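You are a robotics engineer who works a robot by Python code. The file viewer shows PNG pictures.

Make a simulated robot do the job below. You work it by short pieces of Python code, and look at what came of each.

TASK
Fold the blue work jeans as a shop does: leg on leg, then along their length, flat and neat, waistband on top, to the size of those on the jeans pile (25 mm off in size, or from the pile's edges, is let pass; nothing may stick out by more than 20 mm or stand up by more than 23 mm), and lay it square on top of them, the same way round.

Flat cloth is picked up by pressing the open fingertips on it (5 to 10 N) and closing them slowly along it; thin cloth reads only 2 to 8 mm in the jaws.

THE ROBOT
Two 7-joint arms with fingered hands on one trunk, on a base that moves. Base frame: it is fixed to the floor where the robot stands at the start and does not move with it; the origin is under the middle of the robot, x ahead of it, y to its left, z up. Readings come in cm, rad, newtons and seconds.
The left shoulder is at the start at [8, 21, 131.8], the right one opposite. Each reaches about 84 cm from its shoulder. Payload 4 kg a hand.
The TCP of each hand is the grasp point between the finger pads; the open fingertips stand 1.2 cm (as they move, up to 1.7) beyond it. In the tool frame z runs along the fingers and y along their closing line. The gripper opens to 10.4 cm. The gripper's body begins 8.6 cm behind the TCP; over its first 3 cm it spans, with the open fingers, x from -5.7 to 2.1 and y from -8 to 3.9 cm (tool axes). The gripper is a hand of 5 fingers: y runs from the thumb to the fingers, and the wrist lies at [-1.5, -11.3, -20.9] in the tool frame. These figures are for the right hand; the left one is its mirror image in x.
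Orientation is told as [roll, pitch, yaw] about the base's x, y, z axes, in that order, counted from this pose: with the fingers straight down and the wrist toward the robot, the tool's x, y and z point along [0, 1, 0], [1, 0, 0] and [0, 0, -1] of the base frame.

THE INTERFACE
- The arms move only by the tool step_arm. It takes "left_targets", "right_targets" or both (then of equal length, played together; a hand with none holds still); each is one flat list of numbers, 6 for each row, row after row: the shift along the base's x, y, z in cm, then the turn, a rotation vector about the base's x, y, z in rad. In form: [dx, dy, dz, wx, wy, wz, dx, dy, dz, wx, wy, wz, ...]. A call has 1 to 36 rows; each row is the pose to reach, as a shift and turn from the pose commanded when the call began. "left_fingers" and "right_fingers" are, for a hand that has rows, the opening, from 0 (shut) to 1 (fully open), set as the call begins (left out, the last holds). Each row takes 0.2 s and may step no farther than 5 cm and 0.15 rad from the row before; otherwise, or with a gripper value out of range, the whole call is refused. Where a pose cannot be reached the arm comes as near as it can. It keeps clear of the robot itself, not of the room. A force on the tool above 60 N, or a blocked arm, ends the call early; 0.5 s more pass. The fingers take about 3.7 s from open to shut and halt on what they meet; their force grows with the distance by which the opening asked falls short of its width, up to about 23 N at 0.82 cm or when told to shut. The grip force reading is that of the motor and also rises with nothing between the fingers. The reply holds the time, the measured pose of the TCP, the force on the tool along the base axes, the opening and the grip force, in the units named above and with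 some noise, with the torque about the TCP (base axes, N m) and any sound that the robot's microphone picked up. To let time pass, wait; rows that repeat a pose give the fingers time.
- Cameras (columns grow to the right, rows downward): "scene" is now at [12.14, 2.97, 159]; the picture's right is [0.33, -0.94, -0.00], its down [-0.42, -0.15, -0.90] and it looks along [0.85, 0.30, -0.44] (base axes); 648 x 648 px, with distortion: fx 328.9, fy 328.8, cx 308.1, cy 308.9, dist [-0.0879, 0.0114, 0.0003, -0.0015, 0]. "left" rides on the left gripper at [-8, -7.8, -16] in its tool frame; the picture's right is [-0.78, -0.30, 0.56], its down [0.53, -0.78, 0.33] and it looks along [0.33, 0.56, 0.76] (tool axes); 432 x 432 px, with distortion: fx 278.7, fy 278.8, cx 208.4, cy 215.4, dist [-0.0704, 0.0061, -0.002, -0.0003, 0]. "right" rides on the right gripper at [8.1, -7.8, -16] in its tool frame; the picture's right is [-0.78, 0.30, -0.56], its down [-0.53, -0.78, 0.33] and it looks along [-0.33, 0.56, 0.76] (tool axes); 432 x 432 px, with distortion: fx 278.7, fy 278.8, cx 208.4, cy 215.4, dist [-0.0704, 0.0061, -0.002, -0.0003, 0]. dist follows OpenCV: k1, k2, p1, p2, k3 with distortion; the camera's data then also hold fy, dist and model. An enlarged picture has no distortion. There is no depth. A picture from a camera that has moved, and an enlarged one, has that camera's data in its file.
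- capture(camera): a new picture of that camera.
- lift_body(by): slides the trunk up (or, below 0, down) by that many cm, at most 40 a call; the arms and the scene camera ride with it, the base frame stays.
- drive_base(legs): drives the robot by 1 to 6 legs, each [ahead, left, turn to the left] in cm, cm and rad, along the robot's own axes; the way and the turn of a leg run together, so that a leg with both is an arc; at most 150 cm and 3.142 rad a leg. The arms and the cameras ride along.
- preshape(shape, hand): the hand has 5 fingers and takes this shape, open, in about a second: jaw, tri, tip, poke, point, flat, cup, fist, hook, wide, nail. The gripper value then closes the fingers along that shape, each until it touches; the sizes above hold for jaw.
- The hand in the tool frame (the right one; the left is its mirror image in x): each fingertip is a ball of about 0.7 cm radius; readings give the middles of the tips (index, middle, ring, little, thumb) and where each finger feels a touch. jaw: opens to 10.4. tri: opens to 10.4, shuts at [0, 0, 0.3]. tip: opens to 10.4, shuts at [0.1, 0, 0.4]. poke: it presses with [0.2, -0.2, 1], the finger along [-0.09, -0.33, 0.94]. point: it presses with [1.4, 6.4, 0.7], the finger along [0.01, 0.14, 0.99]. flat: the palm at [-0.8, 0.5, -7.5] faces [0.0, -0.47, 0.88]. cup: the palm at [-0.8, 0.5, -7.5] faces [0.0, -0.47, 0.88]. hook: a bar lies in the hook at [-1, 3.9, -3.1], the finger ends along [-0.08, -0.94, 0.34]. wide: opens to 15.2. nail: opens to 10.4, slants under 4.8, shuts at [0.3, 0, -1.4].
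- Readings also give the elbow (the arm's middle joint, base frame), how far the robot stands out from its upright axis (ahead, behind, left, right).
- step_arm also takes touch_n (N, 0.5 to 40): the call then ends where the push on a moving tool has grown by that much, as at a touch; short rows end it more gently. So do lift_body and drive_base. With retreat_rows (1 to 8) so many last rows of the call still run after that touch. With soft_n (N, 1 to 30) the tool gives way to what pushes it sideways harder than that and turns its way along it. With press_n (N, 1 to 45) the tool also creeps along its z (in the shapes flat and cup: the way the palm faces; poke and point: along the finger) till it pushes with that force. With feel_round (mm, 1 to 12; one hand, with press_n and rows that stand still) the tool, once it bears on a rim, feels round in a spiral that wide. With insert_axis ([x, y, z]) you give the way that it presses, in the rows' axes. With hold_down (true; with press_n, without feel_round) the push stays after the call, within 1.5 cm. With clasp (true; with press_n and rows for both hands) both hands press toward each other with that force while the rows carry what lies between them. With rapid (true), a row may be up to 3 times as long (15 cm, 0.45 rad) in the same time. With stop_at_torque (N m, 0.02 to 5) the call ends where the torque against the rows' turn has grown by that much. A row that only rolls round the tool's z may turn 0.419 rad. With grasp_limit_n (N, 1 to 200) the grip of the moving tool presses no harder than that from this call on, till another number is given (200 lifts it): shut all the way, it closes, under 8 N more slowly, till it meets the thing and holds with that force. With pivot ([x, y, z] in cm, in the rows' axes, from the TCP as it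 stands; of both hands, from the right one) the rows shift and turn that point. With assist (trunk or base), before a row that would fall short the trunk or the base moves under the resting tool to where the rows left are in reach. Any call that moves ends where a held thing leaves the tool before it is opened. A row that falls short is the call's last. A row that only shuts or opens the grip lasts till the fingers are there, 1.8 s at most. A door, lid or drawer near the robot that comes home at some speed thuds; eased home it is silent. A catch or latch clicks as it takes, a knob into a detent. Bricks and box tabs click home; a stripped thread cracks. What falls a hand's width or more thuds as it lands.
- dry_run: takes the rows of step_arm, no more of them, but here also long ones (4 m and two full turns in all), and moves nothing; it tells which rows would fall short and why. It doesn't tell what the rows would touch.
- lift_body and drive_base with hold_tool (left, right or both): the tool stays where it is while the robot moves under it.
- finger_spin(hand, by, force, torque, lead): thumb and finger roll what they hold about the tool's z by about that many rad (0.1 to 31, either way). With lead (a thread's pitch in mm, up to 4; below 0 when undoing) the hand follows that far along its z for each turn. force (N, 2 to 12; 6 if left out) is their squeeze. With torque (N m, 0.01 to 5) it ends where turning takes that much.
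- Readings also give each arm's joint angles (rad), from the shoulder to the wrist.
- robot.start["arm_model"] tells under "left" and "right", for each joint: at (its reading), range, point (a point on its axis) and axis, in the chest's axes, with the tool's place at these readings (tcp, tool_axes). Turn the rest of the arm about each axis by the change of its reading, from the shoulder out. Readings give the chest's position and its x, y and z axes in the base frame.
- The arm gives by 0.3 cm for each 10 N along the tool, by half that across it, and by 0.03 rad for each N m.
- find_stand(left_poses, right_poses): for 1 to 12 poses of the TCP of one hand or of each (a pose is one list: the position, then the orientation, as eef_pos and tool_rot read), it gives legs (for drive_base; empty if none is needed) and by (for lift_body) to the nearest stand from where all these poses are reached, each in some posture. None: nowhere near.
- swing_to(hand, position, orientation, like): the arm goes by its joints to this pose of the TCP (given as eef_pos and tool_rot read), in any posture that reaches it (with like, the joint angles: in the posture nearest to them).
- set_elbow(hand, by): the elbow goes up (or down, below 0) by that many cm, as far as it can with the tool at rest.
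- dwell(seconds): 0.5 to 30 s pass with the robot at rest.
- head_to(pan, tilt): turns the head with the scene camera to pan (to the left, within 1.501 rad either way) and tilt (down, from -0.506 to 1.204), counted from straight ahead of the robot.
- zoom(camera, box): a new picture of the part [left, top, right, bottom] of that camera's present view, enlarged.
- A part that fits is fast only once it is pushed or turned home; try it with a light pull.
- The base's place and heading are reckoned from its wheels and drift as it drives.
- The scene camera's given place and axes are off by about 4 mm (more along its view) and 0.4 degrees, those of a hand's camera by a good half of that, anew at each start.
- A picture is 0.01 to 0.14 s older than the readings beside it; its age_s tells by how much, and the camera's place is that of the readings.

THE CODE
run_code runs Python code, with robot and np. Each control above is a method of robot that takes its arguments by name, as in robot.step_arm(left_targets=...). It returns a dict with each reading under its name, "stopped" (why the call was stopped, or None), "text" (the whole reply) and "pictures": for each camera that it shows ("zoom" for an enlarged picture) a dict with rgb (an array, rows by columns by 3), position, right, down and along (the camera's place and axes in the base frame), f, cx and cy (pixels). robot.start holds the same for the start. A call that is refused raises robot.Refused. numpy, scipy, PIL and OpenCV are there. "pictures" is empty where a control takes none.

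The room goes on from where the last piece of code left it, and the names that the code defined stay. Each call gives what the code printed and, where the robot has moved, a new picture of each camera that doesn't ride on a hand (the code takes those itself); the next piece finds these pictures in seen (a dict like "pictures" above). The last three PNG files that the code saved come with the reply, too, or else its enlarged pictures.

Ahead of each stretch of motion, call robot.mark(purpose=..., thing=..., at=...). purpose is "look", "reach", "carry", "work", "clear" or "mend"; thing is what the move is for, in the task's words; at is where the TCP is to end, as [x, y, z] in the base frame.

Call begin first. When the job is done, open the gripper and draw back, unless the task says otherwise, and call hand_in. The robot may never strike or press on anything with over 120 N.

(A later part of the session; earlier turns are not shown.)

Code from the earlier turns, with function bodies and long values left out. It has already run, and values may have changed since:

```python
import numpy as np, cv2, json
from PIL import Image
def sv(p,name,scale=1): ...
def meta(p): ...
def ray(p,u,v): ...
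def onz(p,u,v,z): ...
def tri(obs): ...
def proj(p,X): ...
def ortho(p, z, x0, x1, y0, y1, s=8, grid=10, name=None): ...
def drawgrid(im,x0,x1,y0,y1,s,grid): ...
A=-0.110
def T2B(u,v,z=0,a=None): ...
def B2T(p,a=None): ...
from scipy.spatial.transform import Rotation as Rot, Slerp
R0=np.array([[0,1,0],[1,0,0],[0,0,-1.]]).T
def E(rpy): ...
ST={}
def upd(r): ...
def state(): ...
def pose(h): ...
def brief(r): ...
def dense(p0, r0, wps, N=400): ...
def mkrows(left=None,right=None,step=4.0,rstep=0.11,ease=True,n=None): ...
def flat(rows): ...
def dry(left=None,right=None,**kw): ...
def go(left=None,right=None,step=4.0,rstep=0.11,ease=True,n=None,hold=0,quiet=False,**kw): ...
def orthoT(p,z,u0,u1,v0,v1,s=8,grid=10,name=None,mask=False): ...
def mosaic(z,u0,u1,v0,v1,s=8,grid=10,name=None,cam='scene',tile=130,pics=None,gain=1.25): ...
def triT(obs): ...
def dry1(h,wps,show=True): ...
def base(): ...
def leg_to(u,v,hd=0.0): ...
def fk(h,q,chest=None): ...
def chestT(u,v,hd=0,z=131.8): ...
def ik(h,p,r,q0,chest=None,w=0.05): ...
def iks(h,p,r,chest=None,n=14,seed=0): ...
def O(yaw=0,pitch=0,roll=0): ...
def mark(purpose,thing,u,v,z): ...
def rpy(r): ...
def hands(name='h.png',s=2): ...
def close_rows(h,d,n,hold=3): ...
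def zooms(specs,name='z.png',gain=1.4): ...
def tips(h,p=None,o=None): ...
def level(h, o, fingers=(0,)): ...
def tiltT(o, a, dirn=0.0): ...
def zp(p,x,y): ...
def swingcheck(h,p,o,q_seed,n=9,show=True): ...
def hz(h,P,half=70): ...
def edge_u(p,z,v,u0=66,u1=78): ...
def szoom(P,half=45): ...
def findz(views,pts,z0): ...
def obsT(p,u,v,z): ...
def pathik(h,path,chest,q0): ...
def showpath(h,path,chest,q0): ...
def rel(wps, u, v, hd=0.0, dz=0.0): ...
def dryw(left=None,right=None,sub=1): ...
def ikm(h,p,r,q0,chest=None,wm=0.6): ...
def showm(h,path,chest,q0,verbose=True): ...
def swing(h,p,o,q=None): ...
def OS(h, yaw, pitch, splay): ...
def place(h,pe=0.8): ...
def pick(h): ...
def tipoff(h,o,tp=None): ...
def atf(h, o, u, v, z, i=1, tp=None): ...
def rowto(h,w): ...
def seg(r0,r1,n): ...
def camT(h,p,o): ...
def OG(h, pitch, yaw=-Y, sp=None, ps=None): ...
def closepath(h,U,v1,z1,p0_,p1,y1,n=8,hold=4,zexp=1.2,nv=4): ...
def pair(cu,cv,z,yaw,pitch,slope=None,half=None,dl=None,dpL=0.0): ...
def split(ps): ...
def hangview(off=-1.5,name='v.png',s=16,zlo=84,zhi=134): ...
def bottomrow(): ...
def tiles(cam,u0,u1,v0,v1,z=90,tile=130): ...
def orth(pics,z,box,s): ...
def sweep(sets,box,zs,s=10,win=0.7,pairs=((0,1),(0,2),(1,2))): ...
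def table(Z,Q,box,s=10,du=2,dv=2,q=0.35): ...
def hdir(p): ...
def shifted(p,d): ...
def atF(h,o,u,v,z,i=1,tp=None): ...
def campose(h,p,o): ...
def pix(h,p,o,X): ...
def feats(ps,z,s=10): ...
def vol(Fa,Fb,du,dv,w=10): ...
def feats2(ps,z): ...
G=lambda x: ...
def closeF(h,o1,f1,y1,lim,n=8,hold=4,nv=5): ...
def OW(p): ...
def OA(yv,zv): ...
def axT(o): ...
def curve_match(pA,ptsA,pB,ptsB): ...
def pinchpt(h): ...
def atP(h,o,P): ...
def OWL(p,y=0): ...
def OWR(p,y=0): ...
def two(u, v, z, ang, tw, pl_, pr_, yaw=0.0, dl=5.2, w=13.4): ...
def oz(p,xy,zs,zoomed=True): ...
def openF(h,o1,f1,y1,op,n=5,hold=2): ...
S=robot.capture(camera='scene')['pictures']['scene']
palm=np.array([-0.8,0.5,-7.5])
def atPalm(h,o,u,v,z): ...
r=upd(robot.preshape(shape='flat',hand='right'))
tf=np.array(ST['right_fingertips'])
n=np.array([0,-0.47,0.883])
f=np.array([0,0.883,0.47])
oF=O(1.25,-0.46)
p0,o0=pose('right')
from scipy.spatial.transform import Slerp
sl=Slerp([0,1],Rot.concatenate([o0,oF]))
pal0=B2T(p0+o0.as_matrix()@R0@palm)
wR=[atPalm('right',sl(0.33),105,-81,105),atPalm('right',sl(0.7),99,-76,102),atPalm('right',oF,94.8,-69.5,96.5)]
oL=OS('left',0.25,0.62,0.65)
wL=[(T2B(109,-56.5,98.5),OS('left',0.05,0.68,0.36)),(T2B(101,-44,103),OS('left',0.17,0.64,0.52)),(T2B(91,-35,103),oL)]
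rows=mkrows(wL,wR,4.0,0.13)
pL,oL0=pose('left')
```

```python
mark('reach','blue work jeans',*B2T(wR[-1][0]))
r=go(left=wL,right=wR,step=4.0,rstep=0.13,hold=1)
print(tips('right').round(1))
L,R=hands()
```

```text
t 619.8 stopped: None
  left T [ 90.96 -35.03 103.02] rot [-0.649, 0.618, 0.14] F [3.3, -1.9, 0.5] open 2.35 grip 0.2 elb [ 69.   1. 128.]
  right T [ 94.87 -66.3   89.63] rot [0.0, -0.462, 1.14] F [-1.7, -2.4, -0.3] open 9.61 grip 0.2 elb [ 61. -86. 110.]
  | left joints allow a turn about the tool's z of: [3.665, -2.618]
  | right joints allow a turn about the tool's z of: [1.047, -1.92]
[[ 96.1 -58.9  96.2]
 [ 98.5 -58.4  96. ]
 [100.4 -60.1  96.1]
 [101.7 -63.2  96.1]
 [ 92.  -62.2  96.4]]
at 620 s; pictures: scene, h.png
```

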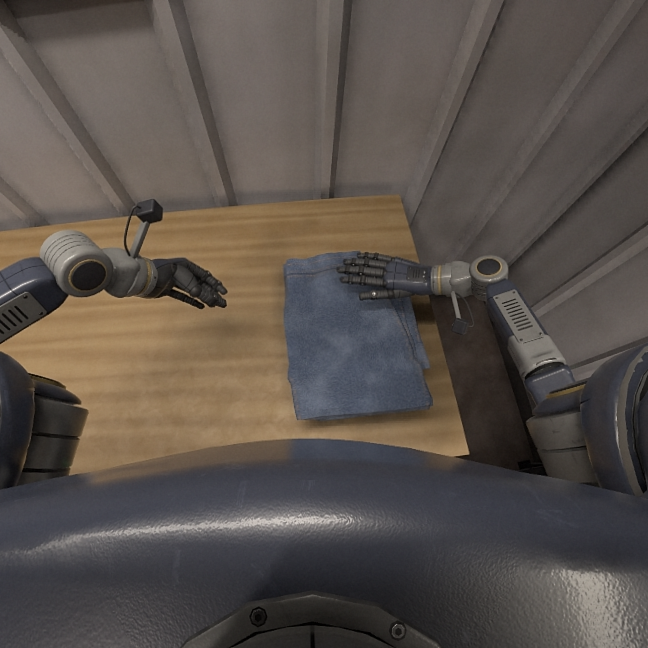

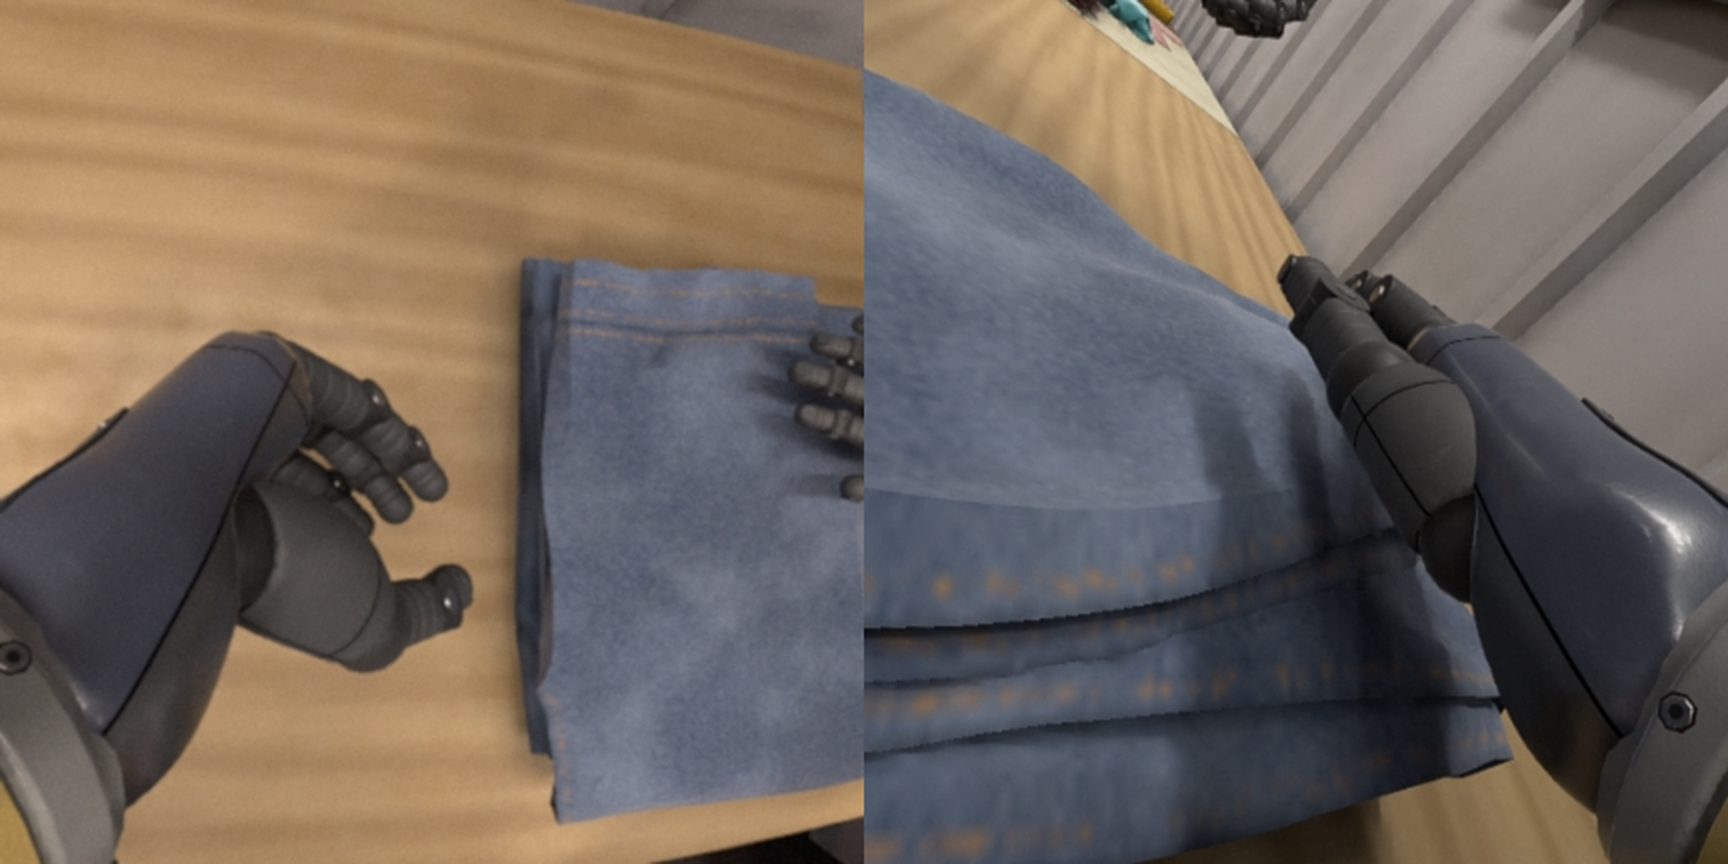

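```python
w=[atPalm('right',oF,95.0,-69.5,89.9)]
mark('work','blue work jeans',*B2T(w[-1][0]))
r=go(right=w,step=0.7,ease=False,hold=2,touch_n=8)
print(tips('right').round(1),r.get('right_touch'))
L,R=hands()
```

```text
t 622.9 stopped: stopped in row 10 (right hand): the force on the tool changed by as much as was asked; the commanded pose now lies on the row's line, as far along as the tool got
  left T [ 90.99 -35.01 102.96] rot [-0.649, 0.618, 0.14] F [2.7, -1.7, 2.0] open 2.35 grip 0.1 elb [ 69.   1. 128.]
  right T [ 95.12 -66.41  84.33] rot [-0.002, -0.475, 1.14] F [-1.2, -0.4, 5.1] open 0.0 grip 0.1 elb [ 62. -85. 109.]
  | right joints allow a turn about the tool's z of: [1.047, -1.745]
  | stopped in row 10 (right hand): the force on the tool changed by as much as was asked; the commanded pose now lies on the row's line, as far along as the tool got
[[ 96.3 -58.9  91.1]
 [ 98.9 -58.6  90.8]
 [100.7 -60.2  91. ]
 [101.8 -63.4  91.1]
 [ 92.2 -62.3  91.1]] None
at 623 s; pictures: scene, h.png
```

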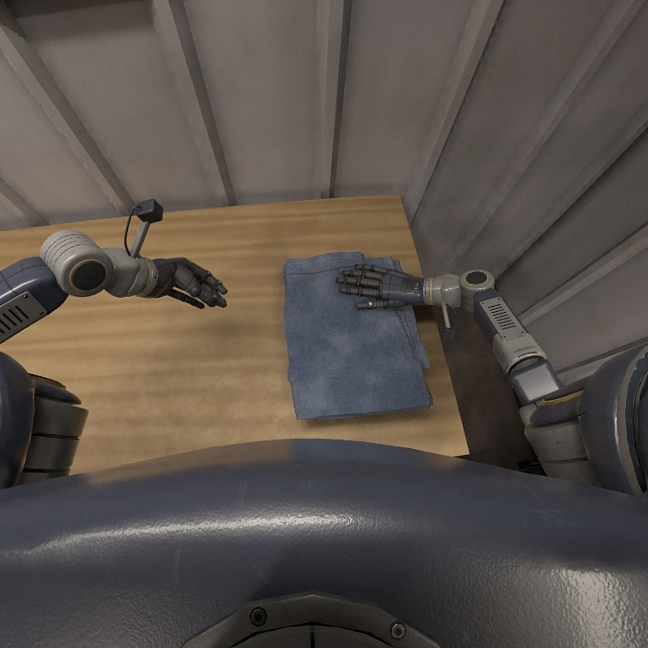

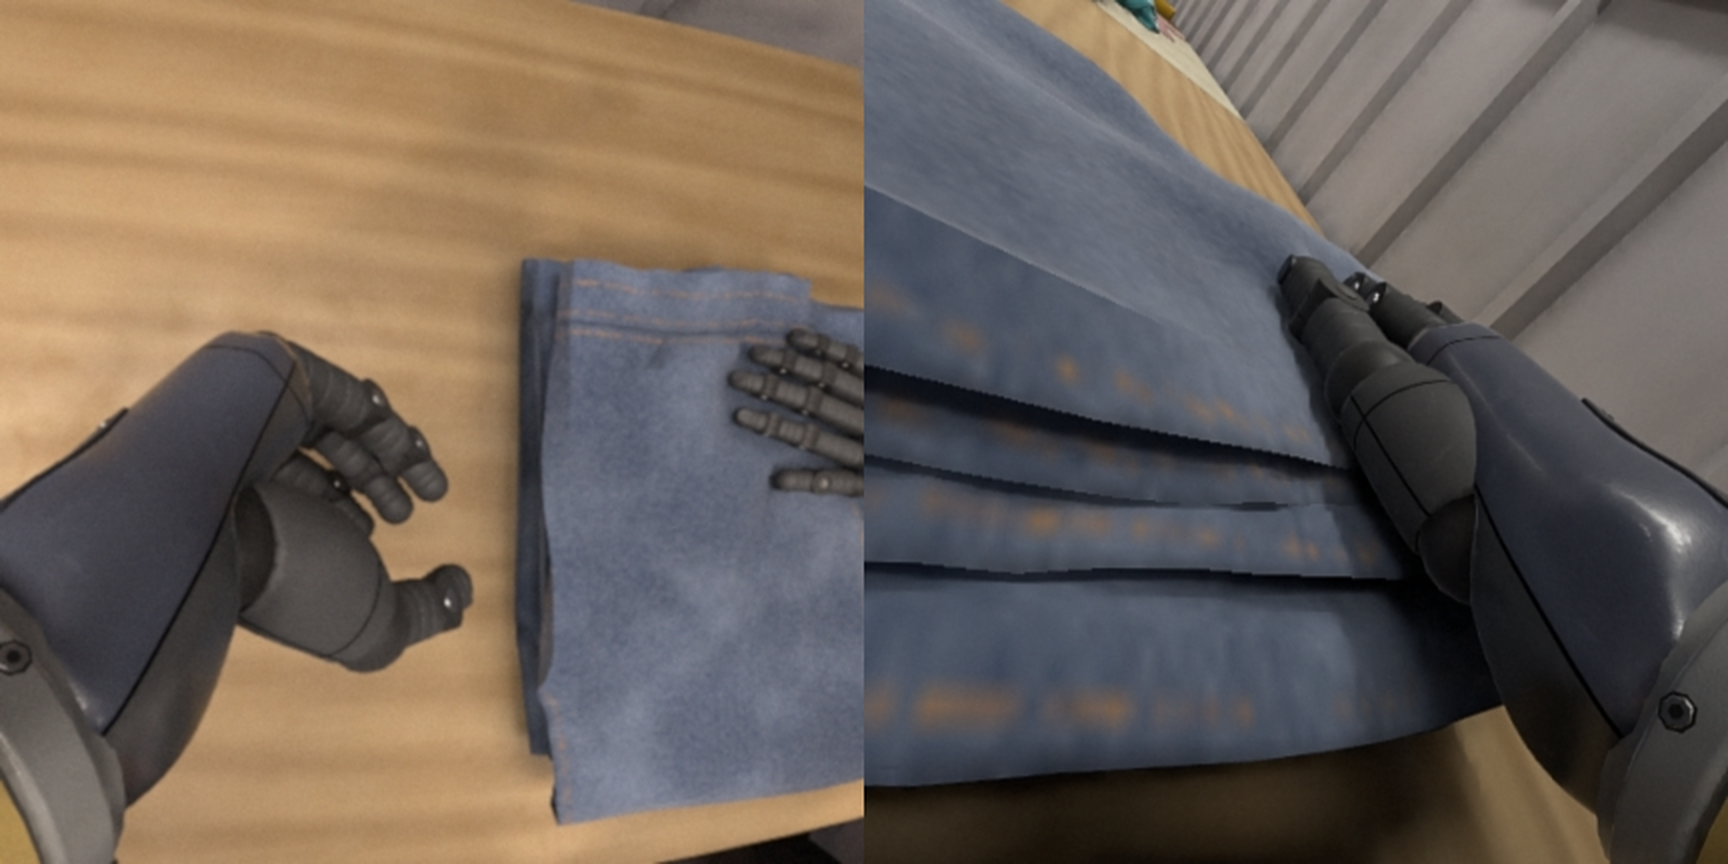

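```python
P=mosaic(89,62,114,-82,-38,s=18,grid=5,name='m.png')
print(r['text'])
```

```text
clock: 622.9
left_eef_pos: [86.6, -44.79, 102.96]
left_tool_rot: [-0.649, 0.618, 0.14]
left_ft_force: [2.7, -1.7, 2.0]
left_moment: [0.37, 0.27, -0.42]
left_opening: 2.35
left_grasp_force: 0.1
left_shape: jaw
left_fingertips: [[-0.63, 1.91, 0.32], [1.06, 1.95, 0.36], [2.73, 1.91, 0.05], [4.18, 2.12, -1.22], [0.03, -1.99, 0.29]]
left_joint angles: [1.461, 1.306, -1.979, 2.093, 1.286, -0.866, 1.401]
left_elbow: [68.4, -6.1, 127.6]
right_eef_pos: [87.25, -76.45, 84.33]
right_tool_rot: [-0.002, -0.475, 1.14]
right_ft_force: [-1.2, -0.4, 5.1]
right_moment: [0.26, -0.24, -0.45]
right_opening: 0.0
right_grasp_force: 0.1
right_shape: flat
right_fingertips: [[1.19, 9.74, -2.55], [-1.16, 10.59, -1.87], [-3.37, 9.84, -2.39], [-5.41, 7.56, -3.72], [4.07, 5.7, -4.68]]
right_joint angles: [1.215, 0.548, -1.545, 1.031, 1.859, -1.168, -1.887]
right_elbow: [52.6, -91.2, 109.1]
right joints allow a turn about the tool's z of: [1.047, -1.745]
trunk travel left (down, up): [-72.3, 11.7]
robot x, y, heading: [49.11, -52.75, -0.206]
stands out: [50.0, 27.0, 57.0, 43.0]
chest position: [49.04, -53.31, 134.74]
chest axes: [[0.9784, -0.2068, -0.0016], [0.2068, 0.9784, -0.0003], [0.0016, -0.0001, 1.0]]
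head pan, tilt: [0.002, 1.15]
stopped in row 10 (right hand): the force on the tool changed by as much as was asked; the commanded pose now lies on the row's line, as far along as the tool got
at 623 s; pictures: m.png
```

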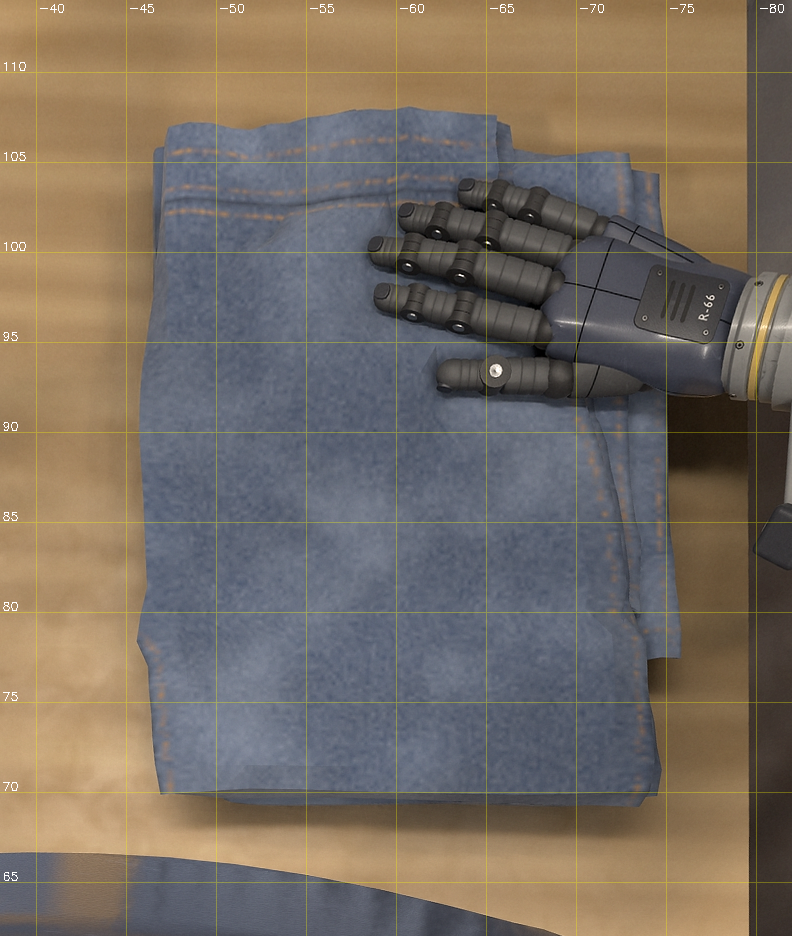

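```python
oG=O(1.5,-0.46)
wR=[atPalm('right',oF,95.0,-69.8,95.5),atPalm('right',O(1.38,-0.46),91,-81,96),atPalm('right',oG,86.5,-91.5,93.0),atPalm('right',oG,86,-93,90.5)]
print(dryw(right=wR))
mark('clear','blue work jeans',*B2T(wR[-1][0]))
r=go(right=wR,step=3.0,rstep=0.1,hold=1)
print(tips('right').round(1),camT('right',*pose('right')))
L,R=hands()
P=mosaic(89,62,114,-82,-38,s=18,grid=5,name='m.png')
```

```text
right hand would fall short: row 4 (row 4: joint 4 at its end (1 is at the shoulder); short by 0.5 cm and 0.0 rad; the last pose is in reach with the trunk moved by -10.0 cm; with assist the robot looks for a place from which the rows are in reach)
t 626.3 stopped: None
  left T [ 90.94 -35.05 102.99] rot [-0.649, 0.618, 0.141] F [2.6, -1.3, 0.9] open 2.35 grip 0.0 elb [ 69.   1. 128.]
  right T [ 85.43 -90.07  83.86] rot [-0.004, -0.447, 1.393] F [0.5, -0.8, 1.4] open 0.0 grip 0.2 elb [ 71. -90. 116.]
  | right hand out of reach, approached as far as the arm can: row 13 (row 13: joint 4 at its end (1 is at the shoulder); short by 0.5 cm and 0.0 rad)
  | right joints allow a turn about the tool's z of: [1.92, 0.0]
[[ 84.8 -82.4  89.8]
 [ 87.2 -81.4  90.1]
 [ 89.3 -82.5  90.3]
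 [ 91.4 -85.2  90.4]
 [ 81.6 -86.8  90.4]] [  76.44410728 -103.42323287   94.88735037]
at 626 s; pictures: scene, h.png, m.png
```

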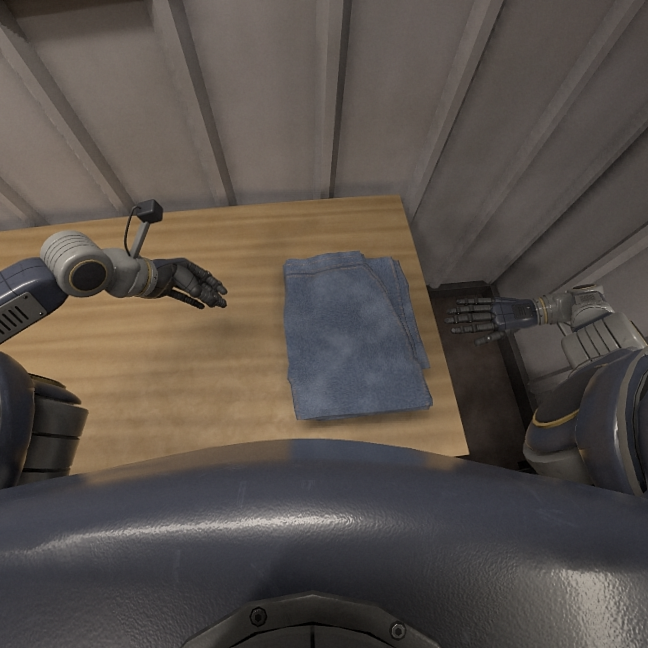

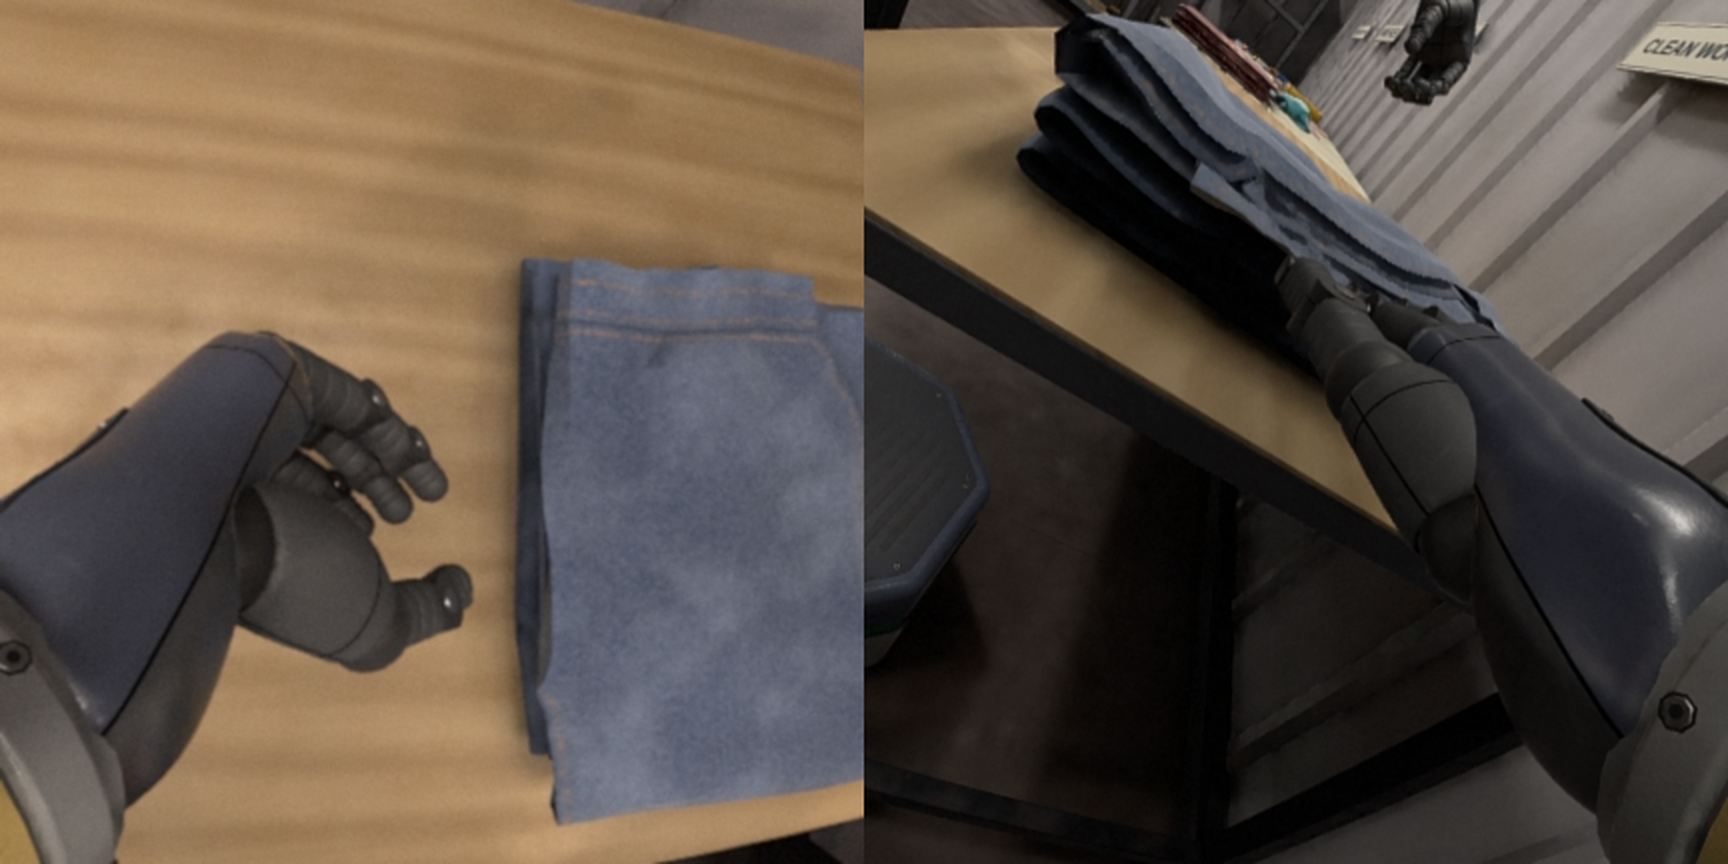

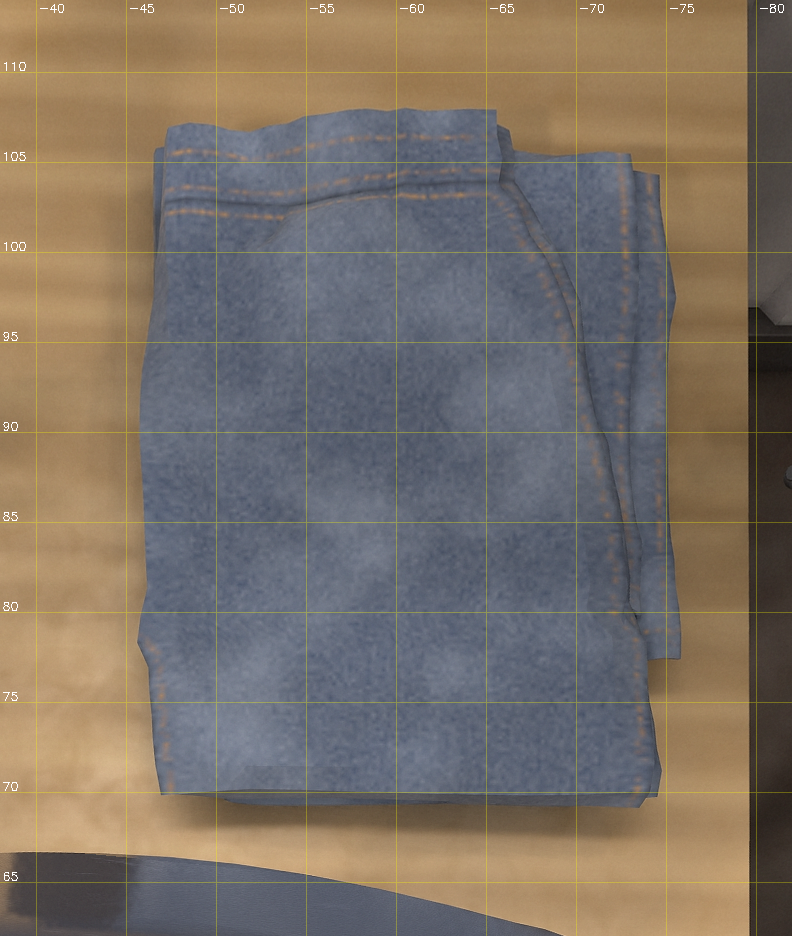

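```python
def planeview(cam,P0,ea,eb,a0,a1,b0,b1,s=30,tile=100,gain=1.8,name='v.png',grid=2,pics=None):
    # image columns along ea, rows along -eb, all in the table frame
    a=a0+(np.arange(int((a1-a0)*s))+.5)/s;b=b1-(np.arange(int((b1-b0)*s))+.5)/s
    AA,BB=np.meshgrid(a,b);X=np.array(P0)+AA[...,None]*np.array(ea)+BB[...,None]*np.array(eb)
    XB=np.stack([X[...,0]*np.cos(A)-X[...,1]*np.sin(A),X[...,0]*np.sin(A)+X[...,1]*np.cos(A),X[...,2]],-1)
    if pics is None:
        p=robot.capture(camera=cam)['pictures'][cam];H,W=p['rgb'].shape[:2];pics=[p]
        x,y=proj(p,XB[::10,::10]);ok=(x>0)&(x<W)&(y>0)&(y<H);x=x[ok];y=y[ok];done=set()
        for i in range(int(x.min())-8,int(x.max())+1,int(tile*.8)):
            for j in range(int(y.min())-8,int(y.max())+1,int(tile*.8)):
                xx=int(np.clip(i,0,W-tile));yy=int(np.clip(j,0,H-tile))
                if (xx,yy) not in done and ((x>xx)&(x<xx+tile)&(y>yy)&(y<yy+tile)).any():
                    done.add((xx,yy));pics.append(robot.zoom(camera=cam,box=[xx,yy,xx+tile,yy+tile])['pictures']['zoom'])
    out=np.zeros(AA.shape+(3,),np.float32);best=np.zeros(AA.shape)
    for k,p in enumerate(pics):
        x,y=proj(p,XB);H,W=p['rgb'].shape[:2];d=np.minimum(np.minimum(x,W-1-x),np.minimum(y,H-1-y))
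        if k==0: d=np.where(d>0,1e-3,-1)
        m=d>best;im=cv2.remap(np.asarray(p['rgb']).astype(np.float32),x.astype(np.float32),y.astype(np.float32),cv2.INTER_LINEAR);out[m]=im[m];best[m]=d[m]
    out=np.clip(255*(out/255*gain)**0.75,0,255).astype(np.uint8).copy()
    if grid:
        ov=out.copy()
        for bb in np.arange(np.ceil(b0/grid)*grid,b1,grid):
            yy=int((b1-bb)*s);cv2.line(ov,(0,yy),(out.shape[1],yy),(255,255,0),1);cv2.putText(out,'%g'%bb,(2,yy-2),0,.45,(255,255,0),1)
        for aa in np.arange(np.ceil(a0/5)*5,a1,5):
            xx=int((aa-a0)*s);cv2.line(ov,(xx,0),(xx,out.shape[0]),(255,255,0),1);cv2.putText(out,'%g'%aa,(xx+2,12),0,.45,(255,255,0),1)
        out=cv2.addWeighted(out,.7,ov,.3,0)
    if name: Image.fromarray(out).save(name)
    return pics,out
pv,o1=planeview('right',(0,-74,0),(1,0,0),(0,0,1),65,110,81,96,s=34,name=None)
_,o2=planeview('right',(0,-64,0),(1,0,0),(0,0,1),65,110,81,96,s=34,name=None,pics=pv)
Image.fromarray(np.vstack([o1,o2])).save('v.png')
```

```text
at 626 s; pictures: v.png
```

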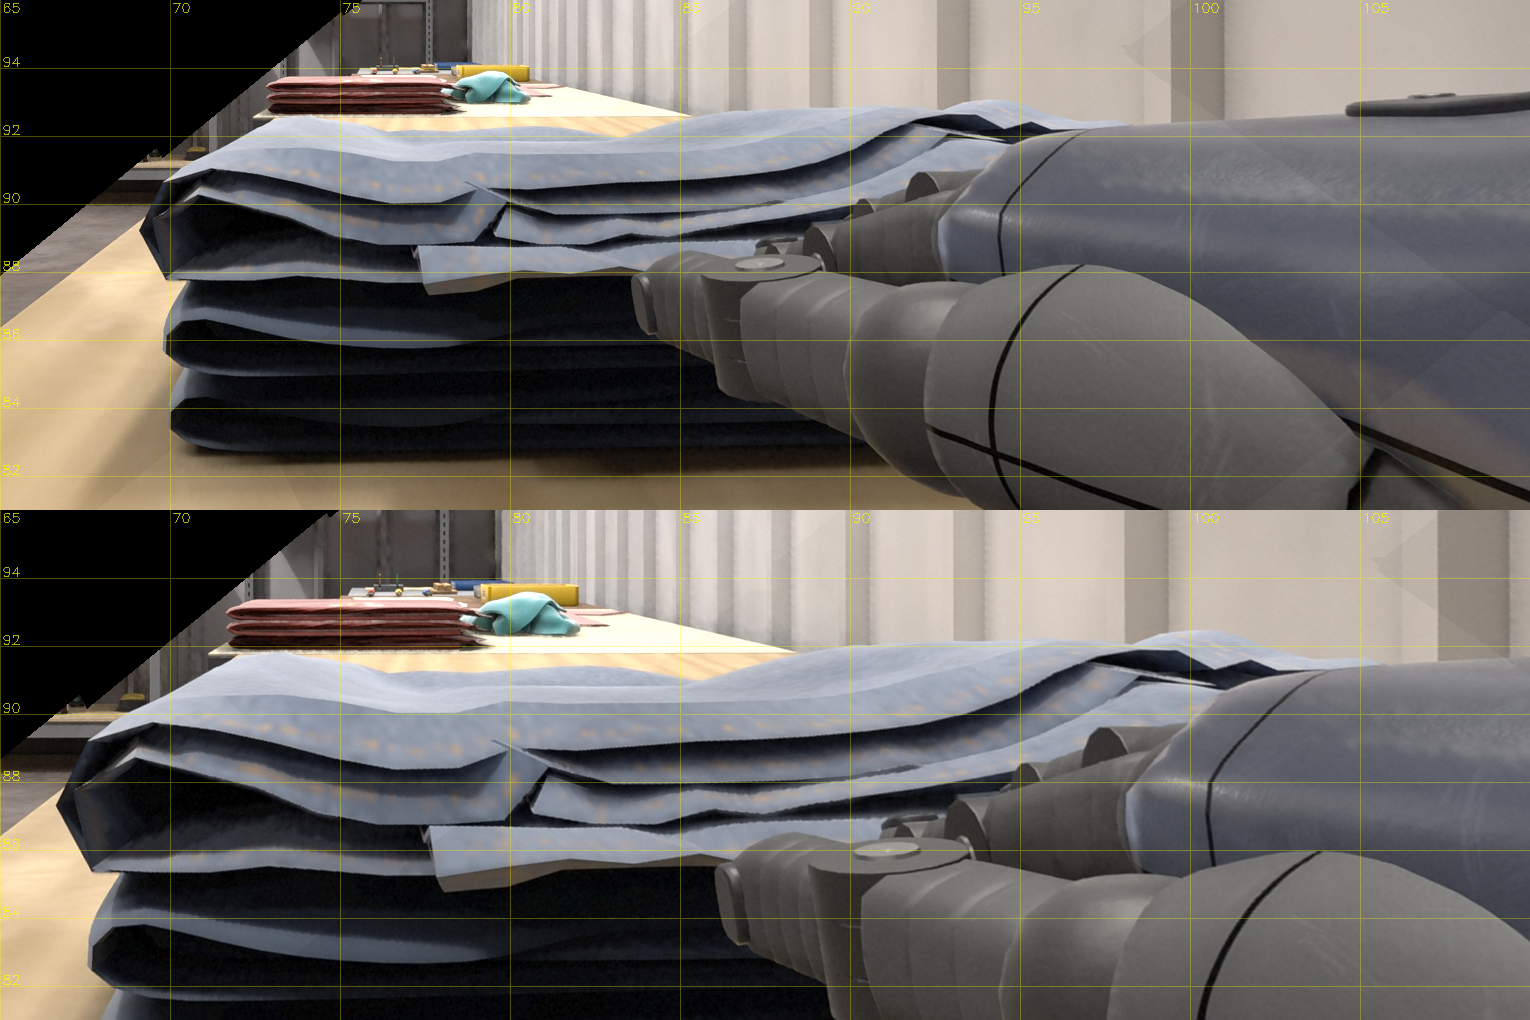

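```python
print(ST['right_fingertips'],ST['right_joint angles'])
def OFl(yaw,pitch,roll):
    o=O(yaw,pitch);fd=o.as_matrix()@R0@f
    return Rot.from_rotvec(fd*roll)*o
oS=OFl(1.4,-0.58,0.22)
def atTip(h,o,i,u,v,z): return atF(h,o,u,v,z,i=i)
st=atTip('right',oS,3,101.8,-60.3,91.15)
print(tips('right',*st).round(1),B2T(st[0]+oS.as_matrix()@R0@palm).round(1),camT('right',*st).round(1))
for x,ff in [(-3.8,0),(-3.8,-3),(0,-3),(3,0),(-3.8,3)]:
    print(x,ff,B2T(st[0]+oS.as_matrix()@R0@(palm+np.array([x,0,0])+ff*f)).round(1))
wR=[atPalm('right',O(1.45,-0.48),88,-89,95.5),atPalm('right',OFl(1.42,-0.54,0.12),94,-77,97),atTip('right',oS,3,101.8,-60.3,94.6)]
print(dryw(right=wR+[st,atTip('right',oS,3,92,-60.3,91),atTip('right',oS,3,81,-60.3,90.9),atTip('right',oS,3,80,-62,95)]))
print([ (j['range']) for j in robot.start['arm_model']['right']['joints']] if 'joints' in robot.start['arm_model']['right'] else robot.start['arm_model']['right'])
```

```text
[[1.1, 9.39, -2.1], [-1.16, 10.59, -1.87], [-3.37, 9.84, -2.39], [-5.59, 7.57, -3.6], [4.06, 5.55, -4.57]] [0.932, 0.906, -1.386, 0.03, 1.957, -1.85, -2.625]
[[ 95.6 -57.   92.4]
 [ 98.1 -56.2  92.3]
 [100.1 -57.5  91.9]
 [101.8 -60.3  91.2]
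 [ 92.1 -61.1  93. ]] [ 95.8 -67.5  91.6] [ 86.1 -77.8  96. ]
-3.8 0 [ 99.5 -68.1  90.7]
-3.8 -3 [ 99.  -71.   90.5]
0 -3 [ 95.3 -70.5  91.3]
3 0 [ 92.9 -67.1  92.2]
-3.8 3 [100.  -65.1  91. ]
every row is in reach
{'at': [0.92747, 1.02852, -1.09101, 2.03854, 0.73496, -1.7188, 0.67282], 'range': [[-1.8675, 1.8675], [-1.15192, 2.16421], [-2.56563, 2.56563], [0.03491, 2.56563], [-2.86234, 2.86234], [-2.00713, 2.00713], [-3.00197, 3.00197]], 'point': [[7.67, -20.88, 7.05], [7.68, -20.89, 0.05], [12.32, -27.06, -4.58], [21.43, -42.14, -16.18], [24.81, -35.33, -9.99], [35.58, -22.8, 1.97], [39.82, -22.8, -3.6]], 'axis': [[0.0024, -0.0008, -1.0], [-0.8001, -0.5999, -0.0014], [0.515, -0.6857, -0.5143], [-0.0965, -0.6425, 0.7601], [0.528, 0.6144, 0.5863], [0.4943, -0.7837, 0.3761], [0.6052, -0.0004, -0.7961]], 'slides': [False, False, False, False, False, False, False], 'tcp': [47.02, -21.3, -18.9], 'tool_axes': [[0.0023, 1.0, 0.0013], [1.0, -0.0023, 0.0043], [0.0043, 0.0013, -1.0]]}
at 626 s; pictures: scene
```

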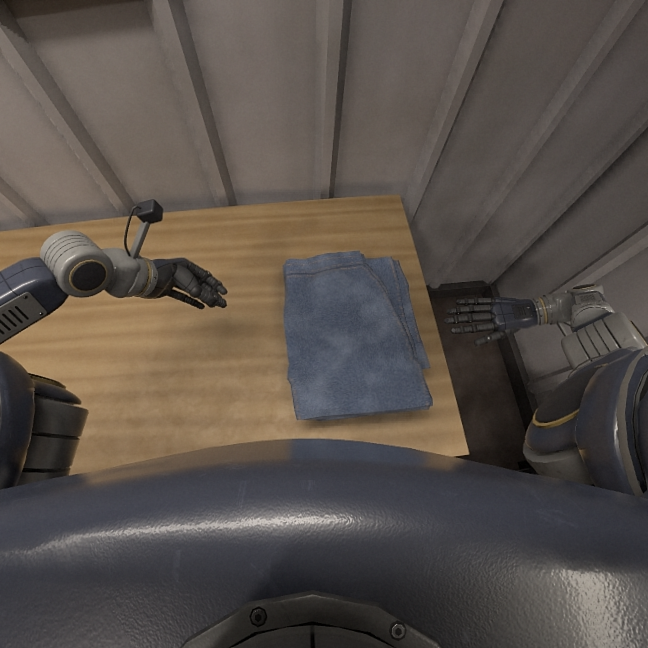

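```python
oS=OFl(1.42,-0.58,0.28)
wR=[atPalm('right',O(1.45,-0.48),88,-89,95.5),atPalm('right',OFl(1.43,-0.54,0.15),94,-77,97),atTip('right',oS,3,102.3,-60.5,94.8)]
mark('reach','blue work jeans',*B2T(wR[-1][0]))
r=go(right=wR,step=3.5,rstep=0.11)
w=[atTip('right',oS,3,102.3,-60.5,91.1)]
mark('work','blue work jeans',*B2T(atTip('right',oS,3,81,-60.5,91)[0]))
r=go(right=w,step=0.8,ease=False,hold=1,touch_n=6)
print(tips('right').round(1))
L,R=hands()
P=mosaic(89,62,114,-82,-38,s=18,grid=5,name='m.png')
```

```text
t 629.3 stopped: None
  left T [ 90.99 -34.99 102.97] rot [-0.649, 0.618, 0.141] F [2.7, -0.7, -0.4] open 2.35 grip 0.0 elb [ 69.   1. 128.]
  right T [ 94.43 -63.8   89.46] rot [0.333, -0.553, 1.159] F [-1.5, 1.8, -1.0] open 0.0 grip 0.1 elb [ 69. -87. 112.]
  | right joints allow a turn about the tool's z of: [4.363, -1.396]
t 631.5 stopped: None
  left T [ 90.98 -34.98 102.96] rot [-0.649, 0.618, 0.14] F [2.7, -0.7, -0.4] open 2.35 grip 0.0 elb [ 69.   1. 128.]
  right T [ 94.43 -63.93  85.75] rot [0.333, -0.562, 1.152] F [-0.5, -0.5, 1.7] open 0.0 grip 0.0 elb [ 70. -85. 111.]
  | right joints allow a turn about the tool's z of: [1.222, -0.698]
[[ 96.1 -57.4  92.7]
 [ 98.6 -56.6  92.6]
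 [100.6 -57.8  92. ]
 [102.2 -60.6  91.2]
 [ 92.7 -61.7  93.6]]
at 632 s; pictures: scene, h.png, m.png
```

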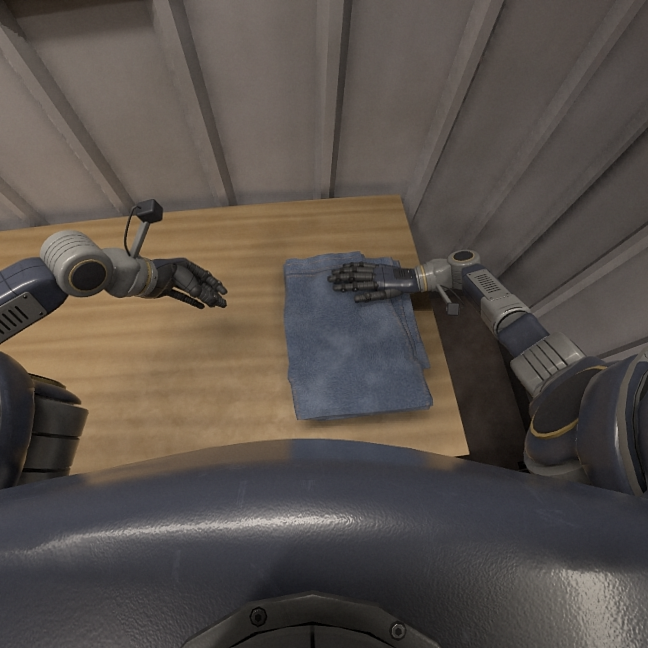

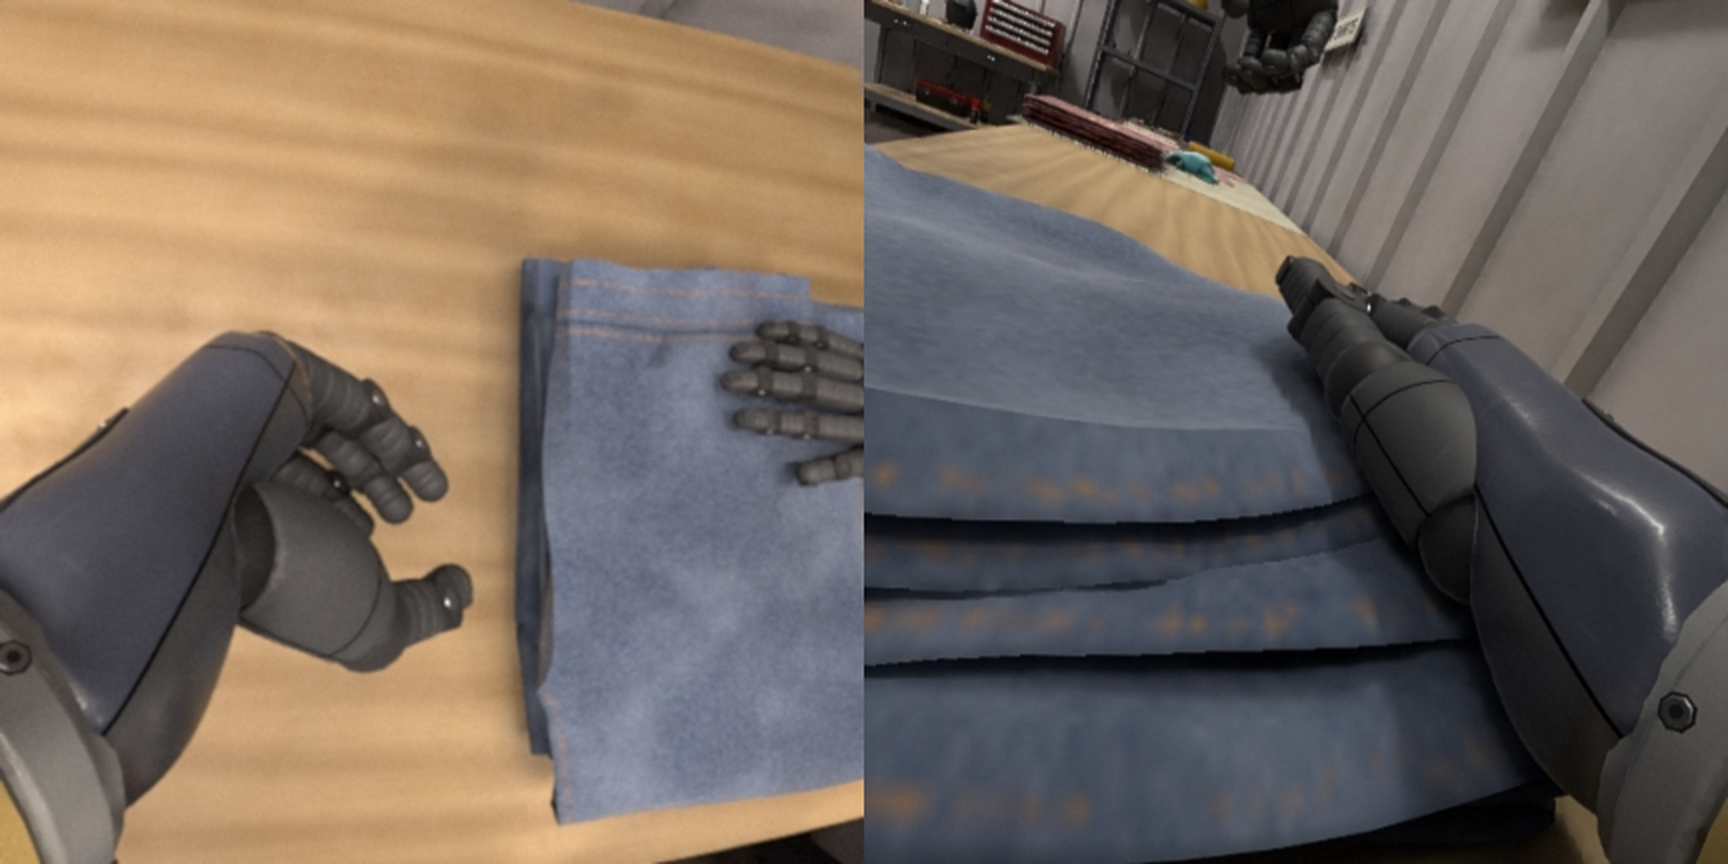

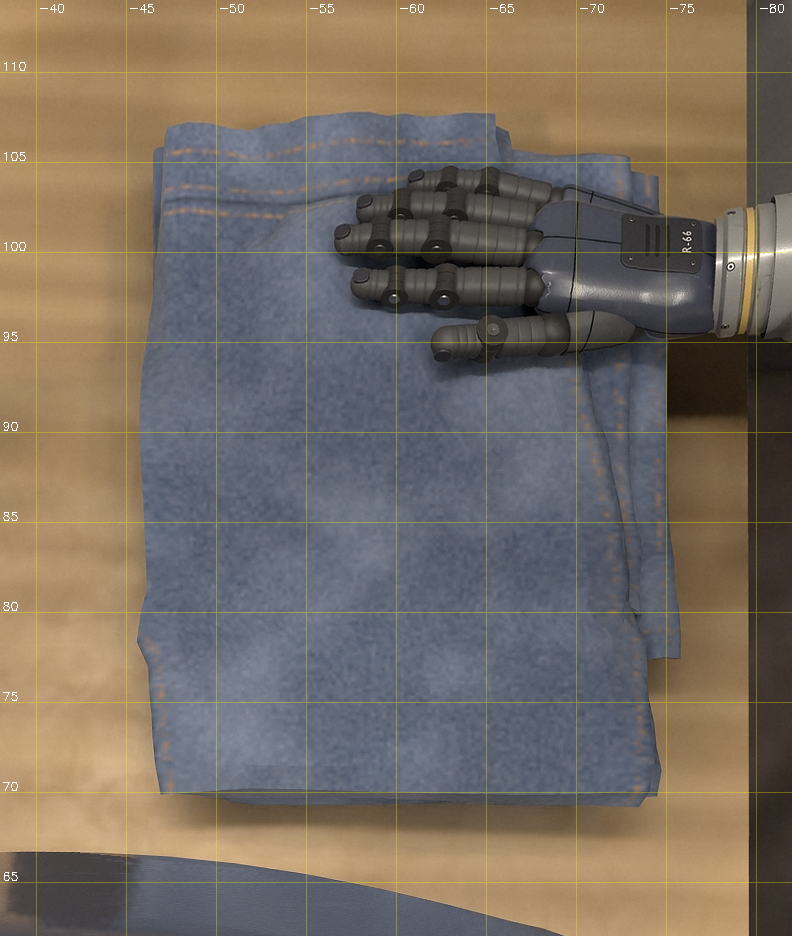

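```python
w=[atTip('right',oS,3,99.3,-60.5,91.05)]
r=go(right=w,step=0.6,ease=False,hold=1)
print(tips('right').round(1))
L,R=hands()
P=mosaic(89,62,114,-82,-38,s=18,grid=5,name='m.png')
```

```text
t 632.9 stopped: None
  left T [ 90.96 -35.   102.98] rot [-0.649, 0.618, 0.14] F [2.8, -0.6, -1.0] open 2.35 grip 0.1 elb [ 69.   1. 128.]
  right T [ 91.6  -63.89  85.65] rot [0.332, -0.56, 1.154] F [-0.5, -0.9, 0.8] open 0.0 grip 0.0 elb [ 67. -86. 110.]
  | right joints allow a turn about the tool's z of: [4.538, -1.222]
[[ 93.3 -57.4  92.6]
 [ 95.7 -56.6  92.5]
 [ 97.7 -57.7  91.9]
 [ 99.3 -60.5  91. ]
 [ 89.8 -61.5  93.4]]
at 633 s; pictures: scene, h.png, m.png
```

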